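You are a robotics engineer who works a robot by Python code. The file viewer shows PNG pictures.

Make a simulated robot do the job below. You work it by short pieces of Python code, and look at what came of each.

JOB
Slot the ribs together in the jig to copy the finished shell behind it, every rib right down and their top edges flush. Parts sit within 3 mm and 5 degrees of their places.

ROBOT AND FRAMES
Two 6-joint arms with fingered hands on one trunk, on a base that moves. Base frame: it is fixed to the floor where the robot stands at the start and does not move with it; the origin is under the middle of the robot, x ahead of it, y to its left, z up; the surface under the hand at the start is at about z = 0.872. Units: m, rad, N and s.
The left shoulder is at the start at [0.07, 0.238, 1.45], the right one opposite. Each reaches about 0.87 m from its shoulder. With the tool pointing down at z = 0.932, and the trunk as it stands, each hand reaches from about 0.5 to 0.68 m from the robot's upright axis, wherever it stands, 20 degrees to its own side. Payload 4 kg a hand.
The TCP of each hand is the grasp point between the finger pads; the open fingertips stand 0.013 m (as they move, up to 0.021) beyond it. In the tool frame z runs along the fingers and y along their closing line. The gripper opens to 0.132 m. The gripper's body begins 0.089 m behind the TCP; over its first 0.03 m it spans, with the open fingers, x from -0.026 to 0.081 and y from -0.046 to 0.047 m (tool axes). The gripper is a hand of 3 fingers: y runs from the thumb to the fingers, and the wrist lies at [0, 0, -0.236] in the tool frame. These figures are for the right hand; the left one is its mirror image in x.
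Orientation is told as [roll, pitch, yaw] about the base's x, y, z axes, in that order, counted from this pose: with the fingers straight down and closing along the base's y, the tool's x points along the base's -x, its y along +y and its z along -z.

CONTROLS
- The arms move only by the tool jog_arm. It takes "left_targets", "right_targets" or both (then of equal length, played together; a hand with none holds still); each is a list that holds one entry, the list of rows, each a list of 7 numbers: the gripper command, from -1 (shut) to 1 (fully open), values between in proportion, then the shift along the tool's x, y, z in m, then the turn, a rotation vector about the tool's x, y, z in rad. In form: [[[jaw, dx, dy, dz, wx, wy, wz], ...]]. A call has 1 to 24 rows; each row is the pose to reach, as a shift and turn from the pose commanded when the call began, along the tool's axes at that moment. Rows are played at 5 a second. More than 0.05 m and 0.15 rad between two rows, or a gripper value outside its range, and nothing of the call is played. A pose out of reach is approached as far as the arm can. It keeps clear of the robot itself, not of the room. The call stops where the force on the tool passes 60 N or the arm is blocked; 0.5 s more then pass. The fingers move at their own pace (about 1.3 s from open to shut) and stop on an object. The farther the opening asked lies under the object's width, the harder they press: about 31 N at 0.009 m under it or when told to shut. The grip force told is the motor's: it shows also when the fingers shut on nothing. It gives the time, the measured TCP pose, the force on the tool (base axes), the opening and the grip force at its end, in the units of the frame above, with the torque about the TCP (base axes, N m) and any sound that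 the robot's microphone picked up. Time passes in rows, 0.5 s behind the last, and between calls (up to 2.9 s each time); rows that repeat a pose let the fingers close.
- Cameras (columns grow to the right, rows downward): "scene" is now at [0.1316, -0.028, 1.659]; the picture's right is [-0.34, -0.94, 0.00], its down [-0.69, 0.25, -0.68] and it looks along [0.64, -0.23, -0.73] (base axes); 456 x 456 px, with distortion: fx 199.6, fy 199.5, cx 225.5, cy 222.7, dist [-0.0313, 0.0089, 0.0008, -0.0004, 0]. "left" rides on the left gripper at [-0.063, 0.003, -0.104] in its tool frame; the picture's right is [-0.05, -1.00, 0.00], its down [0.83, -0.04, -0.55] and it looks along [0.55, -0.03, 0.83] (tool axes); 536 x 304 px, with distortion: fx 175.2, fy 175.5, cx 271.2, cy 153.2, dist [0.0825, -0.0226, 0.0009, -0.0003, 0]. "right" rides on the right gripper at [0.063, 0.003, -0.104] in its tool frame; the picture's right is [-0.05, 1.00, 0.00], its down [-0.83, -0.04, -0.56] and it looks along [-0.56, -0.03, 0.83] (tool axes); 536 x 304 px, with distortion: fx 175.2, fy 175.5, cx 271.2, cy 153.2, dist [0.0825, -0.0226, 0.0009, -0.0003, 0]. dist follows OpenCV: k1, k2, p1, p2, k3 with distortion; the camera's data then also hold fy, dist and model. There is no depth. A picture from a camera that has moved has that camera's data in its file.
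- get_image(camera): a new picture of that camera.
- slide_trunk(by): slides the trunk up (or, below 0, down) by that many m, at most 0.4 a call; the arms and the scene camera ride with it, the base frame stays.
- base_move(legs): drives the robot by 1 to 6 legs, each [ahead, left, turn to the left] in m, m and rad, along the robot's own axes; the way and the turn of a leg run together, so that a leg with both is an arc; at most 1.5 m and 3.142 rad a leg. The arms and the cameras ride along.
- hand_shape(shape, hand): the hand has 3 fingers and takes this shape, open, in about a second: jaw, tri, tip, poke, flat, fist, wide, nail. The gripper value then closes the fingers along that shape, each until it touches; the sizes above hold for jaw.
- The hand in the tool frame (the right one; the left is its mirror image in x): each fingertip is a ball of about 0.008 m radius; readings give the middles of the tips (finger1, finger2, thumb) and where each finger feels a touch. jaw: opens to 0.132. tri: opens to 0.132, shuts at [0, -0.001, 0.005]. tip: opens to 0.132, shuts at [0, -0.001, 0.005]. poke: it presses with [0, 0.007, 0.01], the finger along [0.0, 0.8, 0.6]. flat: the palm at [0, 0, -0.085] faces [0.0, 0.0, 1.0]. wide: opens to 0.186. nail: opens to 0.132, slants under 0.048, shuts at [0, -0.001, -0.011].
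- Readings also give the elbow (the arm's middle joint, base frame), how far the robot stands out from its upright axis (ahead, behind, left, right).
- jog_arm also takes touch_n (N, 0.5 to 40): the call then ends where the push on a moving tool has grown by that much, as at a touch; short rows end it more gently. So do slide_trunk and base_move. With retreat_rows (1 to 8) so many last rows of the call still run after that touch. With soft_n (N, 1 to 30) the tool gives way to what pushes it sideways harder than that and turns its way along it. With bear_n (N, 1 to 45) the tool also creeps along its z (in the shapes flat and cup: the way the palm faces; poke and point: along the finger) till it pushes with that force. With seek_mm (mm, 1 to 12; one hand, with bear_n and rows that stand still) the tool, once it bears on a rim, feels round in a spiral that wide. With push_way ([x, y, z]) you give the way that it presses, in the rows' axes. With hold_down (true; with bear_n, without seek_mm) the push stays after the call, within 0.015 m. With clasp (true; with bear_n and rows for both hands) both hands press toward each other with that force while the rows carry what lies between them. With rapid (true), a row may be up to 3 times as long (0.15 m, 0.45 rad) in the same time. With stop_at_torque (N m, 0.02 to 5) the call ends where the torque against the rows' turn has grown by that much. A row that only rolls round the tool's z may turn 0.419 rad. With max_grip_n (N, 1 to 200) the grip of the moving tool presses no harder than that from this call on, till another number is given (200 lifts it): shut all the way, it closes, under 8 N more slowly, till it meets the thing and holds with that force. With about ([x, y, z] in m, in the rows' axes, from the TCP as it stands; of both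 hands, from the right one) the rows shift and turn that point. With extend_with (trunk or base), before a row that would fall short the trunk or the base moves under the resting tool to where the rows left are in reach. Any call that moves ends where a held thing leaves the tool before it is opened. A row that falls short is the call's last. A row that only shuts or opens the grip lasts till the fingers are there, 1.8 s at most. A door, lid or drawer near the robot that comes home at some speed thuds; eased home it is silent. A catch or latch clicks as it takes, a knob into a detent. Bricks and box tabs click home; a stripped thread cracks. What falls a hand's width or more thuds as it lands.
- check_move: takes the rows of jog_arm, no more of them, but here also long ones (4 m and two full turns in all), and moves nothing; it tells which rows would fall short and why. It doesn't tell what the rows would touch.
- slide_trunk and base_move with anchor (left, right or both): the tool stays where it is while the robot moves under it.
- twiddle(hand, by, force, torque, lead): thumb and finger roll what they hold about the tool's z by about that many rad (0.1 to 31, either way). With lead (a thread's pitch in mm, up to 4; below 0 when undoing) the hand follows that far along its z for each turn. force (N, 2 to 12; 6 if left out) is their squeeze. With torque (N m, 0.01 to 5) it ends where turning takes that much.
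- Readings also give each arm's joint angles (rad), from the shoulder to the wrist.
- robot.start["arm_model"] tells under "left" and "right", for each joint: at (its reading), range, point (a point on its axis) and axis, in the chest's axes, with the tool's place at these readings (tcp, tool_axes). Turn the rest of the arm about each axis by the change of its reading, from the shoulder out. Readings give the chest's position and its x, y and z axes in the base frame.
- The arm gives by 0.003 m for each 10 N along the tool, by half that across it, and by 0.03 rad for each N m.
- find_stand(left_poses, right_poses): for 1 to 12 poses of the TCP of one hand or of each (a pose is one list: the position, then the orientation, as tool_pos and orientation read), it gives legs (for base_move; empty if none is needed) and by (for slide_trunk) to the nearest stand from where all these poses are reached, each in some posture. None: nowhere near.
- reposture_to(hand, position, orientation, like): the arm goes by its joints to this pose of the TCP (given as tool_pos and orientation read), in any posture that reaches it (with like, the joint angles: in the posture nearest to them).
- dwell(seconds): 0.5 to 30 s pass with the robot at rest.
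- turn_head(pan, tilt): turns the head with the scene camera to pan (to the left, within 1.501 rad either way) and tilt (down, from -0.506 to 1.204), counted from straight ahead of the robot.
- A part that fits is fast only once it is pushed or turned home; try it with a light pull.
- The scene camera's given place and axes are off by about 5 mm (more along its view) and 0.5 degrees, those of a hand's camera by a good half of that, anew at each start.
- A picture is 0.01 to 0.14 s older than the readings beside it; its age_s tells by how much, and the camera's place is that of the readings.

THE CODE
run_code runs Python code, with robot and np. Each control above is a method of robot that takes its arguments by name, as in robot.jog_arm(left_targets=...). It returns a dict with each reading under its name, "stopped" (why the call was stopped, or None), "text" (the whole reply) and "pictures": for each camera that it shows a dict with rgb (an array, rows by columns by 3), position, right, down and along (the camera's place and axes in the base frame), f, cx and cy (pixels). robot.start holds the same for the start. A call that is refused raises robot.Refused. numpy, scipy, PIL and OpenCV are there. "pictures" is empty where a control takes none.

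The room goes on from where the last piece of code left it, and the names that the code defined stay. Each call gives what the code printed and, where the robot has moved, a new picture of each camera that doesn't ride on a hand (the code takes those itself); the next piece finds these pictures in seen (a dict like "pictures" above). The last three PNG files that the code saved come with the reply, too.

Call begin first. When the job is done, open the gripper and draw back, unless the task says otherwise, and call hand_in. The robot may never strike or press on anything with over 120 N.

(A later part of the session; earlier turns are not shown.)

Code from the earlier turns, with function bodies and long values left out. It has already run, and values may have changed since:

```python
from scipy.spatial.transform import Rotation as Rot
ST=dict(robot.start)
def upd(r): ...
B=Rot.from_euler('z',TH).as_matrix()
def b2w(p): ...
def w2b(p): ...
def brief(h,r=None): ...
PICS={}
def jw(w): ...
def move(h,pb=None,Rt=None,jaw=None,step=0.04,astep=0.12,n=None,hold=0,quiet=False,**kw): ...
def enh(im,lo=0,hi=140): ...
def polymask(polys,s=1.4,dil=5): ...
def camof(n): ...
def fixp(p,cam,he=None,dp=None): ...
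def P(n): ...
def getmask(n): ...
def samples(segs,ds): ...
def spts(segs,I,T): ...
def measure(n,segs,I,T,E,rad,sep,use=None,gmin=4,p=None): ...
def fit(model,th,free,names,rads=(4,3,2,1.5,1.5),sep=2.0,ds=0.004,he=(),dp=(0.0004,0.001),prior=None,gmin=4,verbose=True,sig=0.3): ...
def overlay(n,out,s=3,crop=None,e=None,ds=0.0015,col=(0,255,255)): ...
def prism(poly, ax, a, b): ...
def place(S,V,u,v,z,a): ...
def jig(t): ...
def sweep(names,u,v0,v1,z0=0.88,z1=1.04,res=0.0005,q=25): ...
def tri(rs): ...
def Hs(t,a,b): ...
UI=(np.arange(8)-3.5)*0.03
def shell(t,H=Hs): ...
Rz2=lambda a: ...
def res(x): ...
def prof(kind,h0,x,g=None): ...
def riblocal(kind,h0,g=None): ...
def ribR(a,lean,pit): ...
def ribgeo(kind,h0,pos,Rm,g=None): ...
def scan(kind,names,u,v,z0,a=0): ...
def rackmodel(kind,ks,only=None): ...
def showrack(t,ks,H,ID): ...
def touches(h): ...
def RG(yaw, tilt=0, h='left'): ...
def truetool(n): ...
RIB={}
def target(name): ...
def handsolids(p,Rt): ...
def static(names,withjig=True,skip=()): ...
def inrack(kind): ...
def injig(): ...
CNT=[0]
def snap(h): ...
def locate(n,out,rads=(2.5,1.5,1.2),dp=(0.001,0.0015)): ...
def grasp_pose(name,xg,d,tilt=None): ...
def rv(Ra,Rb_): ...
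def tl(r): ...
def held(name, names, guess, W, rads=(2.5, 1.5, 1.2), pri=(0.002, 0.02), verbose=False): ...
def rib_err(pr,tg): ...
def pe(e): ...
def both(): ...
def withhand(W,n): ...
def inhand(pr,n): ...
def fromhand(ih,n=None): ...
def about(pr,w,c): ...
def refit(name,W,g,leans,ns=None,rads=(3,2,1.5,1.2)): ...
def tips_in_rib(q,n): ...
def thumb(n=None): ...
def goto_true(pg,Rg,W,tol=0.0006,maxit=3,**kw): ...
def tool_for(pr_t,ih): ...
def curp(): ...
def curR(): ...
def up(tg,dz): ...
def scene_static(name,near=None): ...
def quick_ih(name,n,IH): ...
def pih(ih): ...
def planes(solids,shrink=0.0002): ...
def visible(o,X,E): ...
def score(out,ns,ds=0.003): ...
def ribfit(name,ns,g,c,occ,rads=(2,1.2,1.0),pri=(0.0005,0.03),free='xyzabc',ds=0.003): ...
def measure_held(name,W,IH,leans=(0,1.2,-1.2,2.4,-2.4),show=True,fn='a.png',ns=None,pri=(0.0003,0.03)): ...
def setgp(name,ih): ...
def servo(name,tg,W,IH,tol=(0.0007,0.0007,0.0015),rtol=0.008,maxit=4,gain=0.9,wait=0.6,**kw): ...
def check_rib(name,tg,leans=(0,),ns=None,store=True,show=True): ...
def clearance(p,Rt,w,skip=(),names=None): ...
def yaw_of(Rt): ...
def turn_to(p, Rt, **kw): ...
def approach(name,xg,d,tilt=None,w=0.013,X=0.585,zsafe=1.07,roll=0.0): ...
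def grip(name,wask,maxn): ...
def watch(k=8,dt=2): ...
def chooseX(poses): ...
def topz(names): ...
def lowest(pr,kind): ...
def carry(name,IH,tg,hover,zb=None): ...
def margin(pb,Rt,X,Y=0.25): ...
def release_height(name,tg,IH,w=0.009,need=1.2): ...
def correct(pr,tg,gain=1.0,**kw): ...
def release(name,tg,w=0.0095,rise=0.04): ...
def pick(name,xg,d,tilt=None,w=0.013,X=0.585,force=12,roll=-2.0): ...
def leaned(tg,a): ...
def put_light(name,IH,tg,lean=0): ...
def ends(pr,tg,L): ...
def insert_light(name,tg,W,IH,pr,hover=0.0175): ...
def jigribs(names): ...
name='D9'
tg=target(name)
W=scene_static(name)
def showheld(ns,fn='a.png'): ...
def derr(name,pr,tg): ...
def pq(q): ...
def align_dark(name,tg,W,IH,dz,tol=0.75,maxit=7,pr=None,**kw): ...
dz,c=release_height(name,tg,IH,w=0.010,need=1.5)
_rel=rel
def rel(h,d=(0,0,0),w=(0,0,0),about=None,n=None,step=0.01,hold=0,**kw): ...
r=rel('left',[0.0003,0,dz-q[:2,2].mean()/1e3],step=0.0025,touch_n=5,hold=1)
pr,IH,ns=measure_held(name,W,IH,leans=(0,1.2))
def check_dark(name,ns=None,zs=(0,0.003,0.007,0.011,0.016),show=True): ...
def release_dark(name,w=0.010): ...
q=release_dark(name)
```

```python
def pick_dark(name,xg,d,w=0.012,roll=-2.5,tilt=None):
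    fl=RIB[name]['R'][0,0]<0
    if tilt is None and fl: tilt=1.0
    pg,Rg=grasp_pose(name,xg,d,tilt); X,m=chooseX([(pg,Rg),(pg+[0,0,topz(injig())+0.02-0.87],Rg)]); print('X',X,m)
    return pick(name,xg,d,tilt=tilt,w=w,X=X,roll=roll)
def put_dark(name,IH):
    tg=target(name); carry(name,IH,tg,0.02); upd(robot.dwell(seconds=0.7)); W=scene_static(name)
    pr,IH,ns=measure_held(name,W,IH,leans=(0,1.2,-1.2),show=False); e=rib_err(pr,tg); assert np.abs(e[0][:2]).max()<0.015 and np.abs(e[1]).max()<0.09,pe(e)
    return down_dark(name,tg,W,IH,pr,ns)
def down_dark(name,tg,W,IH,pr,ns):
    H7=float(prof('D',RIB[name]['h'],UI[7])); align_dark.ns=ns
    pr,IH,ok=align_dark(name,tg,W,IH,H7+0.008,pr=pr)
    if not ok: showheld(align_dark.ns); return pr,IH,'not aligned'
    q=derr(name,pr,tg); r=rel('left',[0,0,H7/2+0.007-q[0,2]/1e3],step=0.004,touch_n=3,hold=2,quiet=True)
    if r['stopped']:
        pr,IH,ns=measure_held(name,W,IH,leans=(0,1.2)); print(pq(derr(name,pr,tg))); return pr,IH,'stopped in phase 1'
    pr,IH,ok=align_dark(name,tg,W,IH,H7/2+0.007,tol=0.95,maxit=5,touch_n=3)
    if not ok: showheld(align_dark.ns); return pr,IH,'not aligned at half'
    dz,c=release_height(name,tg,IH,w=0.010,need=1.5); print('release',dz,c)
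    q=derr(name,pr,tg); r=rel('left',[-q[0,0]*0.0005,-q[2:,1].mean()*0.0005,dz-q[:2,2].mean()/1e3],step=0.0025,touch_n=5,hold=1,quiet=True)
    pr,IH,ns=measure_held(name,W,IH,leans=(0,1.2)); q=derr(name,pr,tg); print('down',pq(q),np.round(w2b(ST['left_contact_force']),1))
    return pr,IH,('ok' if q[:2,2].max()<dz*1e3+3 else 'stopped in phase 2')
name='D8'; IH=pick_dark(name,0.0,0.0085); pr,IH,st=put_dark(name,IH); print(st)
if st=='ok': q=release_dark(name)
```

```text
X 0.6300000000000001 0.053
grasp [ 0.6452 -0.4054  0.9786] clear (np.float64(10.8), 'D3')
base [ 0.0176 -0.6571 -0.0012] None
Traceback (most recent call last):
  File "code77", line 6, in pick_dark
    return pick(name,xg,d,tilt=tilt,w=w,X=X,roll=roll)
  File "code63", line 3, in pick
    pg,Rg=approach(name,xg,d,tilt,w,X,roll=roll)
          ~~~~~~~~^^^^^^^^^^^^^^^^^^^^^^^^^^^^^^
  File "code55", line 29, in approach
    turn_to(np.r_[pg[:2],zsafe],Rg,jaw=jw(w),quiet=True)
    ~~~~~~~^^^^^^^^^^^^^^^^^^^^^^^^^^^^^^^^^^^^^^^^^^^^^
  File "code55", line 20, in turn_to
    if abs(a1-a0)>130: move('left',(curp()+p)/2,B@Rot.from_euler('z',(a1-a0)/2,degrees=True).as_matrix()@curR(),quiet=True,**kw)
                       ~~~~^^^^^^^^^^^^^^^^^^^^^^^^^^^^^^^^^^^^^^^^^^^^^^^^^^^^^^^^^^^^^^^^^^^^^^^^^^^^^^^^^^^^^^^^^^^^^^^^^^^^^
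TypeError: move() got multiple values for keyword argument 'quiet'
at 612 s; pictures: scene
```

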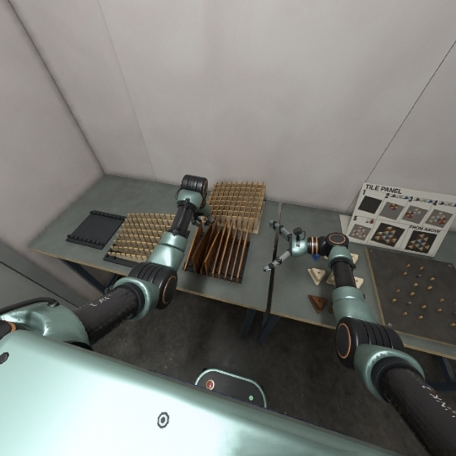

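```python
def turn_to(p,Rt,**kw):
    a0,a1=yaw_of(curR()),yaw_of(Rt)
    if abs(a1-a0)>130:
        r=move('left',(curp()+p)/2,B@Rot.from_euler('z',(a1-a0)/2,degrees=True).as_matrix()@curR(),**kw); assert not r['short'] and not r['stopped']
    return move('left',p,B@Rt,**kw)
brief('left')
name='D8'; IH=pick_dark(name,0.0,0.0085); pr,IH,st=put_dark(name,IH); print(st)
if st=='ok': q=release_dark(name)
```

```text
l t=612 p=[ 0.6592 -0.4067  1.0698] rpy=[  3.55 -11.    -0.99] F=[-1.1  0.5 -0.2] T=[ 0.01  0.   -0.04] w=0.0138 g=0.1 
X 0.6300000000000001 0.053
grasp [ 0.6452 -0.4054  0.9786] clear (np.float64(10.8), 'D3')
base [ 0.011  -0.6547  0.0038] None
loc Lx254 n=1481 med=0.22 inl=0.87 true-read mm [ 0.6  0.6 -0.6] mrad [-1.4 -1.  -0.7]
   err [-0.4  0.7 -0.6] [ 0.07  0.03 -0.17]
loc Lx255 n=1468 med=0.22 inl=0.85 true-read mm [ 0.7  1.1 -1.2] mrad [-2.1  1.3  2.1]
   err [-0.3 -0.3 -0.6] [-0.43 -0.06 -0.17]
loc Lx256 n=1468 med=0.22 inl=0.86 true-read mm [ 0.7  1.1 -1.2] mrad [-2.1  1.3  2.1]
l t=625 p=[ 0.6456 -0.4066  0.9794] rpy=[   2.29   -1.15 -179.82] F=[-0.3  0.1 -0.4] T=[-0.01  0.02 -0.03] w=0.0111 g=0.0 
['left_fingertips: [[-0.0116, 0.014, 0.0059], [0.0128, 0.0142, 0.0051], [-0.0002, -0.0154, 0.0046]]']
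loc Lx257 n=1171 med=0.27 inl=0.84 true-read mm [ 0.   1.3 -0.8] mrad [-3.   1.9 -1.6]
   err [ 0.4  0.2 -0. ] [0.04 0.26 0.35]
loc Lx258 n=1306 med=0.25 inl=0.86 true-read mm [-0.9 -0.8 -1. ] mrad [-2.8 -0.6 -0.9]
   err [-0.4  0.5 -0.6] [ 0.16 -0.18 -0.12]
l t=628 p=[ 0.646  -0.4045  0.979 ] rpy=[  2.29  -0.69 179.55] F=[-0.1 -1.2  0.1] T=[ 0.    0.02 -0.01] w=0.0046 g=12.1 
['left_fingertips: [[-0.0127, 0.008, 0.0044], [0.0117, 0.008, 0.0057], [-0.0004, -0.01, 0.0032]]', 'left_touch: [[-0.0117, 0.002, 0.0037], [0.0106, 0.0023, 0.0035], [0.0001, -0.0039, 0.0037]]']
loc Lx259 n=1165 med=0.26 inl=0.81 true-read mm [-1. -1. -1.] mrad [-0.2  1.5  0.7]
held pos [  1.7  -6.1 107.9] rot [2.98 0.8  0.1 ] scores [(210, 3.0)]
closed d=[ 0.07  1.45 -0.17] mm  rot=[ 0.65 -0.01 -0.25] deg GP [0.0003 0.0007 0.1034] [[12.9, 8.7, -11.6], [-11.4, 8.8, -6.9], [0.7, -9.3, -8.4]]
l t=630 p=[ 0.6446 -0.4064  1.002 ] rpy=[  2.29  -0.69 179.55] F=[ 0.2 -0.1 -1.7] T=[-0.01  0.03  0.03] w=0.0045 g=11.5 
held pos [  1.6  -5.7 108. ] rot [ 2.78  0.72 -0.2 ] scores [(209, 2.8), (172, 2.5), (176, -1.4), (209, 2.8)]
lifted d=[ 0.2   0.93 22.48] mm  rot=[0.49 0.06 0.07] deg [[13.0, 8.6, -11.6], [-11.4, 8.7, -6.8], [0.6, -9.4, -8.2]]
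carry zb 1.031 z 1.139 X 0.6300000000000001 0.077 lift margin 0.099
base [-0.0115 -0.4686  0.0068] None
held pos [  4.1  -7.  108.1] rot [ 3.46  2.11 -0.93] scores [(444, 3.3), (455, 3.4), (457, 3.5)]
    du -3.4 | dv foot B -0.3 F -2.6 mid B 0.8 F -2.0 | z B 155.3 F 160.3 [ 0.2  0.1 -0.8]
held pos [  4.3  -6.9 108. ] rot [ 3.4   2.17 -0.99] scores [(441, 3.4), (393, 2.2)]
    du -1.0 | dv foot B 0.1 F -0.6 mid B 0.2 F -0.5 | z B 143.2 F 145.6 [ 0.4  0.3 -1.2]
held pos [  4.3  -6.9 108. ] rot [ 3.42  2.18 -0.96] scores [(443, 3.4), (384, 2.2)]
    du -0.4 | dv foot B 0.7 F 0.1 mid B 0.7 F 0.1 | z B 142.7 F 143.6 [-1.4  0.3 -1.1]
held pos [  4.8  -6.9 108. ] rot [ 3.43  2.5  -1.04] scores [(288, 3.4), (285, 3.4)]
    du 0.4 | dv foot B 0.7 F -0.2 mid B 0.6 F -0.3 | z B 74.7 F 75.3 [ 0.5 -0.1 -0.9]
release 0.0195 (np.float64(1.6), 'L4')
held pos [  5.8  -4.5 108. ] rot [ 2.16  3.05 -1.16] scores [(178, 3.8), (216, 2.2)]
down du 0.0 | dv foot B 3.5 F 2.0 mid B 1.9 F 1.0 | z B 18.6 F 21.2 [ 0.3 -0.5 -1. ]
ok
0.0105 ['left_fingertips: [[-0.0123, 0.0136, 0.0056], [0.0121, 0.0118, 0.0046], [-0.0005, -0.0143, 0.0043]]']
D8 placed du -0.4 | dv foot B -0.5 F -0.1 mid B -0.5 F -0.1 | z B 0.1 F 0.0 [(173, 0.0), (170, 0.3), (122, 4.4), (106, 12.3), (89, 16.0)]
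at 658 s; pictures: scene, a.png
```

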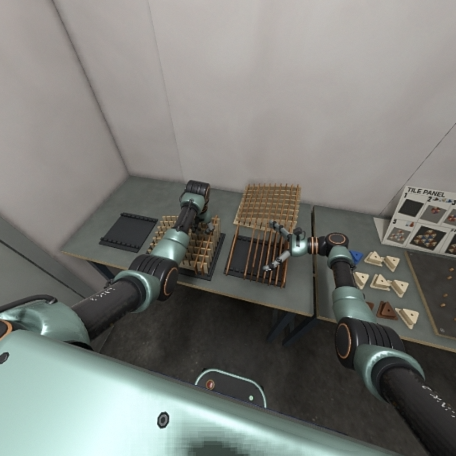

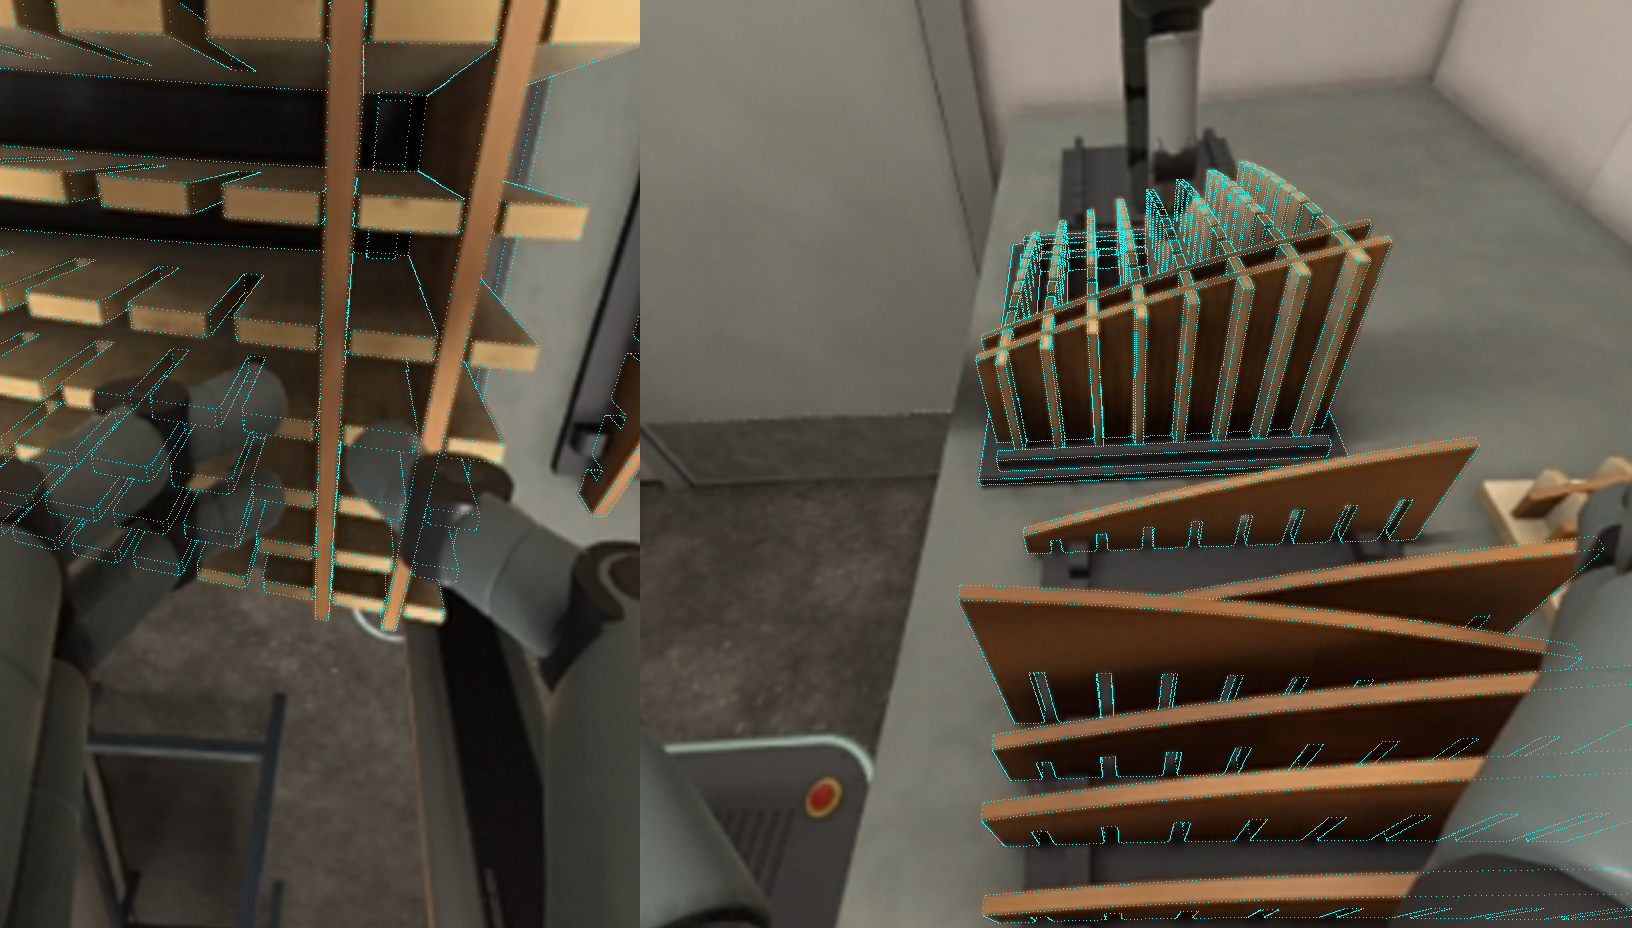

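```python
def align_dark(name,tg,W,IH,dz,tol=0.75,maxit=7,pr=None,leans=(0,1.2),**kw):
    for it in range(maxit):
        if pr is None or it>0: pr,IH,ns=measure_held(name,W,IH,leans=leans,show=False); align_dark.ns=ns
        q=derr(name,pr,tg); print('   ',pq(q),np.round(w2b(ST['left_contact_force']),1))
        ok=abs(q[0,0])<tol and np.abs(q[[0,2,3],1]).max()<tol and abs(q[1,1])<tol*1.4 and abs(q[0,2]-q[1,2])<2.0 and q[0,2]<dz*1e3+5
        if ok or it==maxit-1: break
        big=np.abs(q[:,:2]).max()>2.5
        correct(pr,up(tg,dz),0.9 if big else 0.7,n=max(2,int(abs(q[0,2]-dz*1e3)/8)),hold=3,**kw)
    return pr,IH,ok
def down_dark(name,tg,W,IH,pr,ns):
    H7=float(prof('D',RIB[name]['h'],UI[7])); align_dark.ns=ns
    pr,IH,ok=align_dark(name,tg,W,IH,H7+0.008,pr=pr)
    if not ok: showheld(align_dark.ns); return pr,IH,'not aligned'
    q=derr(name,pr,tg); r=rel('left',[0,0,H7/2+0.007-q[0,2]/1e3],step=0.004,touch_n=3,hold=2,quiet=True)
    if r['stopped']:
        pr,IH,ns=measure_held(name,W,IH,leans=(0,1.2)); print(pq(derr(name,pr,tg))); return pr,IH,'stopped in phase 1'
    pr,IH,ok=align_dark(name,tg,W,IH,H7/2+0.007,tol=0.95,maxit=5,leans=(0,),touch_n=3)
    if not ok: showheld(align_dark.ns); return pr,IH,'not aligned at half'
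    dz,c=release_height(name,tg,IH,w=0.010,need=1.5); print('release',dz,c)
    q=derr(name,pr,tg); r=rel('left',[-q[0,0]*0.0005,-q[2:,1].mean()*0.0005,dz-q[:2,2].mean()/1e3],step=0.0025,touch_n=5,hold=1,quiet=True)
    pr,IH,ns=measure_held(name,W,IH,leans=(0,)); q=derr(name,pr,tg); print('down',pq(q),np.round(w2b(ST['left_contact_force']),1))
    return pr,IH,('ok' if q[:2,2].max()<dz*1e3+3 and not r['stopped'] else 'stopped in phase 2')
name='D7'; IH=pick_dark(name,0.03,0.008); pr,IH,st=put_dark(name,IH); print(st)
if st=='ok': q=release_dark(name)
```

```text
X 0.6300000000000001 0.058
grasp [ 0.615  -0.4595  0.9819] clear (np.float64(14.5), 'D4')
base [-0.0151 -0.7086 -0.0022] None
loc Lx275 n=1412 med=0.24 inl=0.87 true-read mm [-1.3  1.3 -0. ] mrad [-1.4 -0.4 -0. ]
   err [-0.1  2.2  0.1] [0.19 0.12 0.18]
loc Lx276 n=1320 med=0.24 inl=0.83 true-read mm [-0.4  0.6 -0.6] mrad [-3.1  1.3  3. ]
   err [-0.3 -0.5 -0.4] [-0.31  0.05  0.19]
loc Lx277 n=1326 med=0.24 inl=0.83 true-read mm [-0.4  0.6 -0.6] mrad [-3.1  1.2  3. ]
l t=673 p=[ 0.6171 -0.4617  0.9817] rpy=[  2.29  -0.97 179.61] F=[-0.8 -0.1  0.1] T=[ 0.    0.02 -0.01] w=0.0122 g=0.0 
['left_fingertips: [[-0.0117, 0.0141, 0.0054], [0.0115, 0.0138, 0.0047], [0.0, -0.0151, 0.0051]]']
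loc Lx278 n=1149 med=0.24 inl=0.80 true-read mm [-1.7  1.6  0.5] mrad [-2.   0.4 -0.5]
   err [ 0.5 -0.6  0.4] [ 0.09 -0.   -0.19]
l t=675 p=[ 0.6176 -0.4615  0.9818] rpy=[  2.29  -0.97 179.61] F=[ 0.1 -0.3  0.2] T=[ 0.   -0.01 -0.02] w=0.0063 g=12.0 
['left_fingertips: [[-0.0123, 0.0089, 0.0039], [0.0119, 0.0087, 0.0055], [0.0003, -0.0084, 0.0033]]', 'left_touch: [[-0.0124, 0.003, 0.0047], [0.0106, 0.0035, 0.0047], [0.0005, -0.0029, 0.0033]]']
loc Lx279 n=1148 med=0.25 inl=0.83 true-read mm [-1.7  1.8  0.5] mrad [-3.6 -0.2 -0.2]
held pos [ 31.4  -5.5 111.4] rot [2.81 1.11 0.01] scores [(199, 2.8)]
closed d=[0.5  0.09 0.09] mm  rot=[ 0.35 -0.17 -0.15] deg GP [0.0293 0.0003 0.1075] [[41.6, 9.1, -9.0], [17.4, 9.0, -5.4], [29.0, -8.2, -6.6]]
l t=677 p=[ 0.6161 -0.4612  1.0054] rpy=[  2.29  -0.97 179.61] F=[ 0.6 -0.3 -0.9] T=[ 0.   -0.01  0.  ] w=0.0059 g=12.0 
held pos [ 27.4  -7.7 112.4] rot [ 4.04 -0.91 -0.39] scores [(178, 3.3), (171, 3.1), (142, 2.0), (267, 4.0)]
lifted d=[-3.91  2.88 21.57] mm  rot=[1.61 1.87 0.2 ] deg [[41.6, 8.7, -9.1], [17.3, 8.8, -4.7], [28.9, -8.5, -6.7]]
carry zb 1.031 z 1.148 X 0.6300000000000001 0.064 lift margin 0.069
base [ 0.0167 -0.4407 -0.0042] None
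held pos [ 24.9  -6.8 113.4] rot [ 3.64 -2.41  0.08] scores [(431, 3.6), (405, 2.4), (331, 4.7)]
    du 0.3 | dv foot B 0.4 F 4.1 mid B 0.1 F 4.0 | z B 163.5 F 159.5 [ 0.8 -0.7 -0.1]
held pos [ 27.8  -7.6 112.7] rot [ 3.92 -0.88 -0.81] scores [(439, 3.9), (300, 2.8)]
    du -3.4 | dv foot B 1.7 F -2.8 mid B 2.0 F -2.6 | z B 138.6 F 144.0 [-0.6 -0.5 -0.7]
held pos [ 27.6  -7.5 113. ] rot [ 3.99 -0.99 -0.5 ] scores [(413, 4.0), (413, 3.8)]
    du 1.0 | dv foot B -0.7 F 0.5 mid B -0.7 F 0.5 | z B 138.6 F 137.7 [ 0.  -1.3 -1.1]
held pos [ 27.4  -7.7 113. ] rot [ 4.14 -1.07 -0.5 ] scores [(408, 4.1), (407, 3.9)]
    du 1.0 | dv foot B -0.9 F 0.2 mid B -0.7 F 0.3 | z B 138.8 F 137.7 [ 0.2  0.4 -1.4]
held pos [ 25.6  -6.3 113.4] rot [ 3.47 -2.03  0.04] scores [(425, 3.5), (424, 3.5)]
    du 1.2 | dv foot B 0.6 F 1.9 mid B 0.2 F 1.7 | z B 138.9 F 136.3 [ 0.   0.  -1.4]
held pos [ 25.3  -6.4 113.5] rot [ 3.45 -2.19 -0.03] scores [(415, 3.5), (414, 3.4)]
    du 0.8 | dv foot B 0.2 F 1.4 mid B -0.1 F 1.2 | z B 138.8 F 137.6 [-0.2  0.4 -0.7]
held pos [ 25.4  -6.4 113.3] rot [ 3.47 -2.1  -0.05] scores [(433, 3.5), (432, 3.5)]
    du 0.4 | dv foot B 0.5 F -0.3 mid B 0.3 F -0.5 | z B 138.2 F 137.3 [0.4 0.7 0.2]
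held pos [ 26.1  -8.6 113.1] rot [ 4.52 -1.64 -0.65] scores [(291, 4.5)]
    du -0.5 | dv foot B -0.8 F -3.9 mid B 0.1 F -3.4 | z B 71.6 F 72.4 [ 0.2  0.4 -1.3]
held pos [ 25.9  -7.6 113.2] rot [ 4.13 -1.86 -0.06] scores [(276, 4.1)]
    du 0.1 | dv foot B -0.6 F 1.4 mid B -0.7 F 1.3 | z B 72.1 F 72.8 [-0.3 -0.1 -1.7]
held pos [ 25.7  -7.7 113.2] rot [ 4.2  -1.91 -0.05] scores [(269, 4.2)]
    du 0.8 | dv foot B 0.7 F 0.9 mid B 0.6 F 0.8 | z B 72.1 F 71.0 [ 0.2  0.1 -0.5]
release 0.0185 (np.float64(1.8), 'L5')
held pos [ 25.2  -7.1 113.3] rot [ 3.91 -2.12 -0.04] scores [(159, 3.9)]
down du 0.3 | dv foot B 0.2 F 0.5 mid B -0.2 F 0.2 | z B 19.3 F 17.5 [-0.8  0.2 -1.1]
ok
0.0105 ['left_fingertips: [[-0.012, 0.0136, 0.0054], [0.0118, 0.0133, 0.0044], [0.0001, -0.0139, 0.0044]]']
D7 placed du -0.1 | dv foot B 0.1 F 0.6 mid B 0.1 F 0.6 | z B 0.0 F -0.0 [(167, -0.0), (164, 0.2), (124, 4.3), (101, 11.2), (94, 14.9)]
at 712 s; pictures: scene, a.png
```

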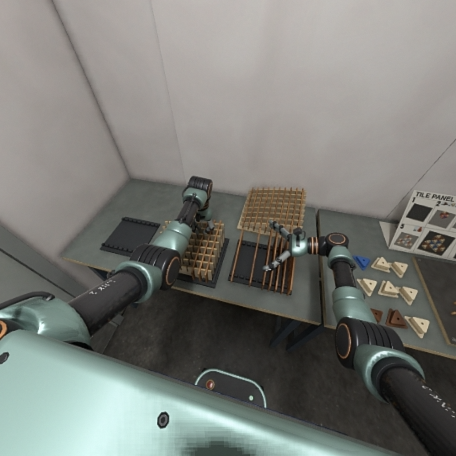

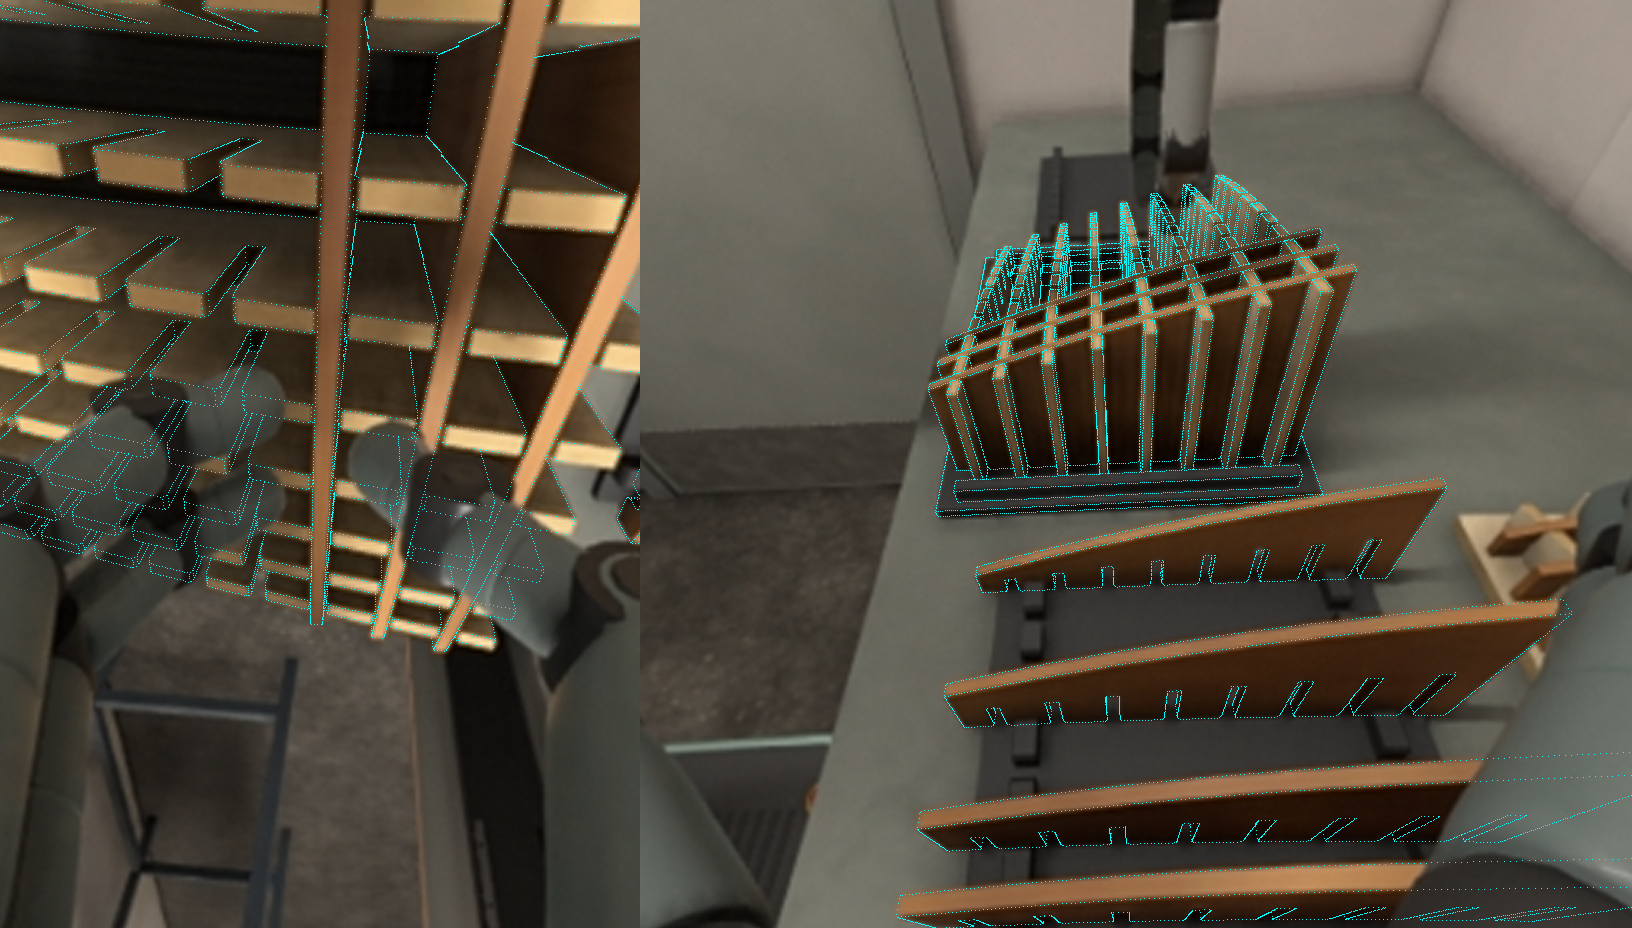

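```python
name='D6'; IH=pick_dark(name,0.0,0.0065); pr,IH,st=put_dark(name,IH); print(st)
if st=='ok': q=release_dark(name)
```

```text
X 0.6100000000000001 0.179
grasp [ 0.6433 -0.5943  0.9703] clear (np.float64(20.1), 'D1')
base [ 0.0346 -0.8462  0.0038] None
loc Lx307 n=824 med=0.20 inl=0.84 true-read mm [-0.5  0.   0.4] mrad [-2.3  0.   0.2]
   err [-1.2 -1.1  0.7] [ 0.   -0.15  0.09]
loc Lx308 n=687 med=0.21 inl=0.82 true-read mm [-0.1 -1.2 -0.3] mrad [-3.8  0.6 -0.5]
   err [1.  0.1 0.7] [-0.09 -0.12  0.05]
loc Lx309 n=692 med=0.21 inl=0.82 true-read mm [-0.1 -1.2 -0.3] mrad [-3.8  0.6 -0.5]
l t=721 p=[ 0.6432 -0.5938  0.9697] rpy=[  2.64 -14.73  -0.18] F=[-0.7  0.4 -0.9] T=[-0.03  0.   -0.02] w=0.0126 g=0.0 
['left_fingertips: [[-0.0119, 0.0136, 0.0049], [0.0117, 0.0145, 0.0051], [0.0004, -0.0154, 0.0043]]']
loc Lx310 n=530 med=0.22 inl=0.85 true-read mm [-0.9  0.2  0.8] mrad [-2.4  1.4 -0.5]
   err [-1.   0.7  0.2] [-0.01 -0.07  0.04]
loc Lx311 n=535 med=0.21 inl=0.82 true-read mm [-1.7  0.4  0.1] mrad [-3.1  2.   0.2]
   err [0.9 0.5 0. ] [-0.05 -0.04  0.09]
l t=724 p=[ 0.6455 -0.5943  0.97  ] rpy=[  2.64 -14.73  -0.18] F=[-0.7  0.3  0.3] T=[-0.02  0.    0.03] w=0.0053 g=12.1 
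['left_fingertips: [[-0.012, 0.0091, 0.0057], [0.0127, 0.0084, 0.0039], [0.0007, -0.0083, 0.0034]]', 'left_touch: [[-0.0119, 0.0028, 0.0043], [0.0109, 0.0024, 0.0044], [0.0002, -0.0026, 0.0032]]']
loc Lx312 n=522 med=0.23 inl=0.79 true-read mm [-1.9  0.1  0.4] mrad [-3.   1.5  0.2]
held pos [24.4 -4.9 98.8] rot [ 2.99 14.56  0.68] scores [(381, 3.0)]
closed d=[ 0.55 -0.12 -1.63] mm  rot=[-0.49 -0.05 -0.34] deg GP [-0.0001 -0.      0.0973] [[11.6, 9.2, -5.5], [-12.7, 8.3, -3.7], [-0.9, -8.4, -4.1]]
l t=726 p=[ 0.6463 -0.595   0.9923] rpy=[  2.64 -14.73  -0.18] F=[-0.3  0.1 -1.1] T=[-0.    0.01 -0.02] w=0.0052 g=11.7 
held pos [25.5 -5.8 98. ] rot [ 3.83 15.59  0.37] scores [(481, 3.8), (447, 3.6), (397, 3.0), (482, 3.8)]
lifted d=[ 0.54 -1.76 21.64] mm  rot=[-1.38  0.88 -0.17] deg [[11.1, 8.6, -5.4], [-13.1, 7.9, -4.0], [-1.4, -8.9, -4.5]]
carry zb 1.031 z 1.134 X 0.6100000000000001 0.184 lift margin 0.187
base [ 0.005  -0.4079 -0.0012] None
held pos [26.8 -3.  97.6] rot [ 2.03 16.32 -0.28] scores [(425, 3.7), (439, 2.0), (425, 3.8)]
    du -3.2 | dv foot B 7.2 F 3.7 mid B 5.5 F 2.7 | z B 158.2 F 161.2 [ 0.4  0.2 -0.9]
held pos [27.4 -3.2 97.6] rot [ 2.05 16.59 -0.47] scores [(395, 2.1), (393, 2.1)]
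    du 0.5 | dv foot B 0.5 F -0.8 mid B 0.6 F -0.8 | z B 134.9 F 135.2 [ 0.6 -0.5 -1.2]
held pos [27.3 -3.2 97.6] rot [ 2.06 16.57 -0.47] scores [(393, 2.1), (392, 2.1)]
    du -0.5 | dv foot B 0.2 F 0.8 mid B 0.3 F 0.8 | z B 133.0 F 133.7 [-0.7 -0.9 -1.3]
held pos [27.4 -3.2 97.6] rot [ 2.08 16.62 -0.49] scores [(386, 2.1), (387, 2.1)]
    du -0.5 | dv foot B 0.3 F 0.8 mid B 0.4 F 0.8 | z B 133.0 F 133.9 [-0.3  0.4 -0.6]
held pos [27.5 -3.1 97.6] rot [ 2.05 16.71 -0.46] scores [(392, 2.0), (392, 2.0)]
    du 0.1 | dv foot B 0.1 F -1.2 mid B 0.0 F -1.2 | z B 132.5 F 132.4 [-0.3  0.5 -0.6]
held pos [27.5 -3.1 97.6] rot [ 2.05 16.7  -0.47] scores [(387, 2.0), (386, 2.1)]
    du -0.4 | dv foot B -0.3 F 0.2 mid B -0.4 F 0.2 | z B 132.8 F 132.9 [ 0.2 -0.4 -0.7]
held pos [27.8 -3.1 97.3] rot [ 2.04 16.98 -0.47] scores [(295, 2.0)]
    du -0.4 | dv foot B -0.1 F 0.5 mid B -0.1 F 0.5 | z B 68.5 F 69.4 [-1.  -0.3 -0.9]
release 0.0135 (np.float64(1.5), 'L4')
l t=744 p=[ 0.6148 -0.1592  1.0336] rpy=[  2.35 -16.9   -1.16] F=[-1.1  0.1  1.5] T=[-0.03  0.02 -0.03] w=0.0051 g=11.8 STOP:stopped in row 7 (left hand): the force on the tool changed by as much as was asked; the commanded pose now lies on the row's line, as far along as the tool got
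   >> stopped in row 7 (left hand): the force on the tool changed by as much as was asked; the commanded pose now lies on the row's line, as far along as the tool got
held pos [27.1 -3.  97.6] rot [ 1.93 16.48 -0.73] scores [(248, 1.9)]
down du 0.4 | dv foot B 0.2 F -0.3 mid B 0.1 F -0.4 | z B 59.9 F 59.1 [-1.1  0.1  1.5]
stopped in phase 2
at 744 s; pictures: scene, a.png
```

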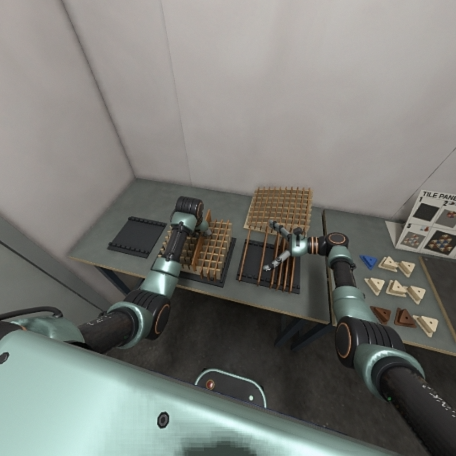

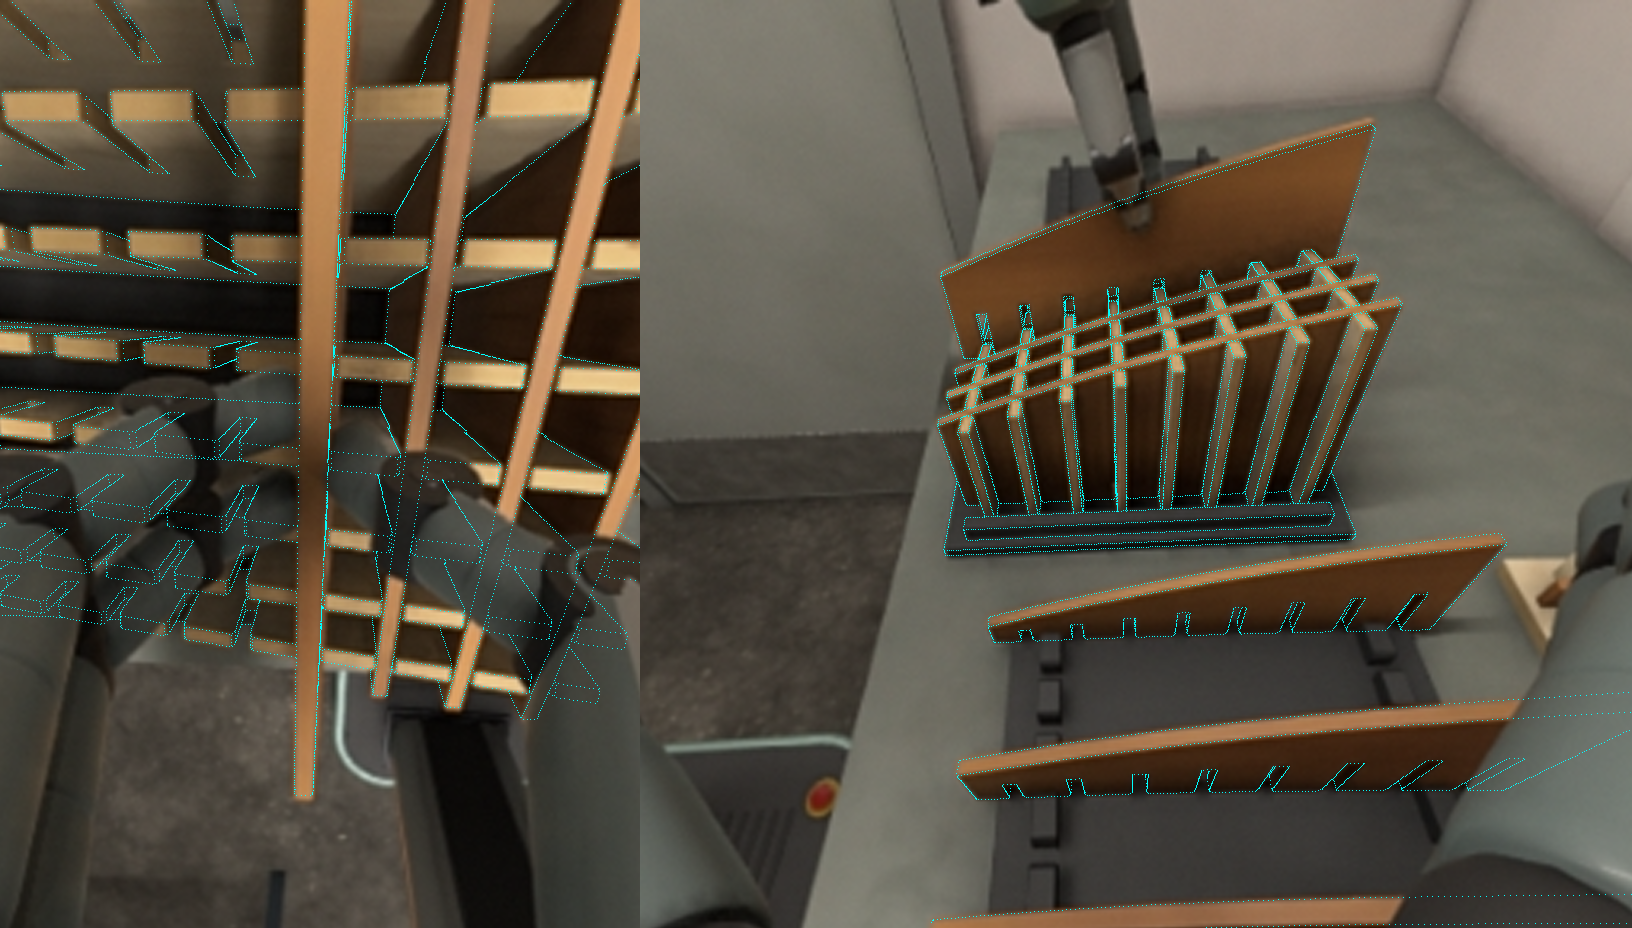

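```python
_measure=measure; LEFTUSE=[None]
def measure(n,segs,I,T,E,rad,sep,use=None,gmin=4,p=None):
    if LEFTUSE[0] is not None and camof(n)=='left': use=LEFTUSE[0]
    return _measure(n,segs,I,T,E,rad,sep,use,gmin,p)
_ribfit=ribfit
def ribfit(name,ns,g,c,occ,rads=(2,1.2,1.0),pri=(0.0005,0.03),free='xyzabc',ds=0.003):
    r=RIB[name]
    if r['kind']!='D' or len(ns)<2: return _ribfit(name,ns,g,c,occ,rads,pri,free,ds)
    S0,_=riblocal('D',r['h']); LEFTUSE[0]=(np.abs(S0[...,2]-prof('D',r['h'],S0[...,0]))<1e-4).all(1)
    try: o=_ribfit(name,ns,g,c,occ,(2.5,1.5,1.2,1.0),pri,free,ds); ribfit.sd=dict(fit.info['sd'])
    finally: LEFTUSE[0]=None
    return o
IHs=IH
for k in range(313,CNT[0]+1):
    if 'Lx%d'%k in PICS and 'Rx%d'%(k+1) in PICS:
        ns_=['Lx%d'%k,'Rx%d'%(k+1)]
        if abs(truetool(ns_[0])[0][1]+0.16)>0.02: continue
        q_,ih_,_=measure_held(name,W,IHs,leans=(0,1.6,3),ns=ns_,show=False); print('   ',k,pq(derr(name,q_,target(name))),round(np.degrees(ribfit.sd['a']),2))
showheld(ns_)
```

```text
held pos [26.8 -3.9 97.4] rot [ 2.55 16.27 -0.21] scores [(387, 2.6), (385, 2.5), (384, 2.4)]
    316 du -3.2 | dv foot B 6.0 F 3.0 mid B 4.9 F 2.4 | z B 158.4 F 161.3 0.27
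held pos [27.5 -4.2 97.4] rot [ 2.67 16.66 -0.35] scores [(360, 2.7), (360, 2.5), (357, 2.4)]
    318 du 0.3 | dv foot B -1.0 F -1.5 mid B -0.3 F -1.1 | z B 135.0 F 135.6 0.31
held pos [27.4 -4.4 97.4] rot [ 2.78 16.63 -0.33] scores [(359, 2.8), (357, 2.6), (356, 2.5)]
    320 du -0.7 | dv foot B -1.4 F -0.0 mid B -0.6 F 0.4 | z B 133.1 F 134.0 0.32
held pos [27.5 -4.5 97.4] rot [ 2.84 16.68 -0.33] scores [(355, 2.8), (354, 2.7), (353, 2.5)]
    322 du -0.7 | dv foot B -1.5 F -0.1 mid B -0.6 F 0.4 | z B 133.1 F 134.2 0.32
held pos [27.5 -4.  97.5] rot [ 2.54 16.64 -0.39] scores [(358, 2.5), (356, 2.4), (353, 2.3)]
    324 du 0.0 | dv foot B -1.1 F -1.8 mid B -0.6 F -1.6 | z B 132.8 F 132.4 0.31
held pos [27.5 -4.2 97.4] rot [ 2.7  16.61 -0.36] scores [(355, 2.7), (352, 2.6), (349, 2.4)]
    326 du -0.4 | dv foot B -1.8 F -0.6 mid B -1.2 F -0.3 | z B 133.1 F 132.9 0.32
held pos [27.8 -2.9 97.3] rot [ 1.89 16.93 -0.5 ] scores [(246, 2.5), (246, 2.2), (248, 1.9)]
    328 du -0.3 | dv foot B 0.2 F 0.6 mid B 0.0 F 0.5 | z B 68.7 F 69.4 0.45
held pos [27.4 -1.6 97.4] rot [ 1.09 16.69 -0.87] scores [(206, 1.9), (210, 1.4), (210, 1.1)]
    330 du 0.1 | dv foot B 2.0 F 0.6 mid B 1.0 F 0.0 | z B 59.9 F 59.8 0.48
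at 744 s; pictures: a.png
```

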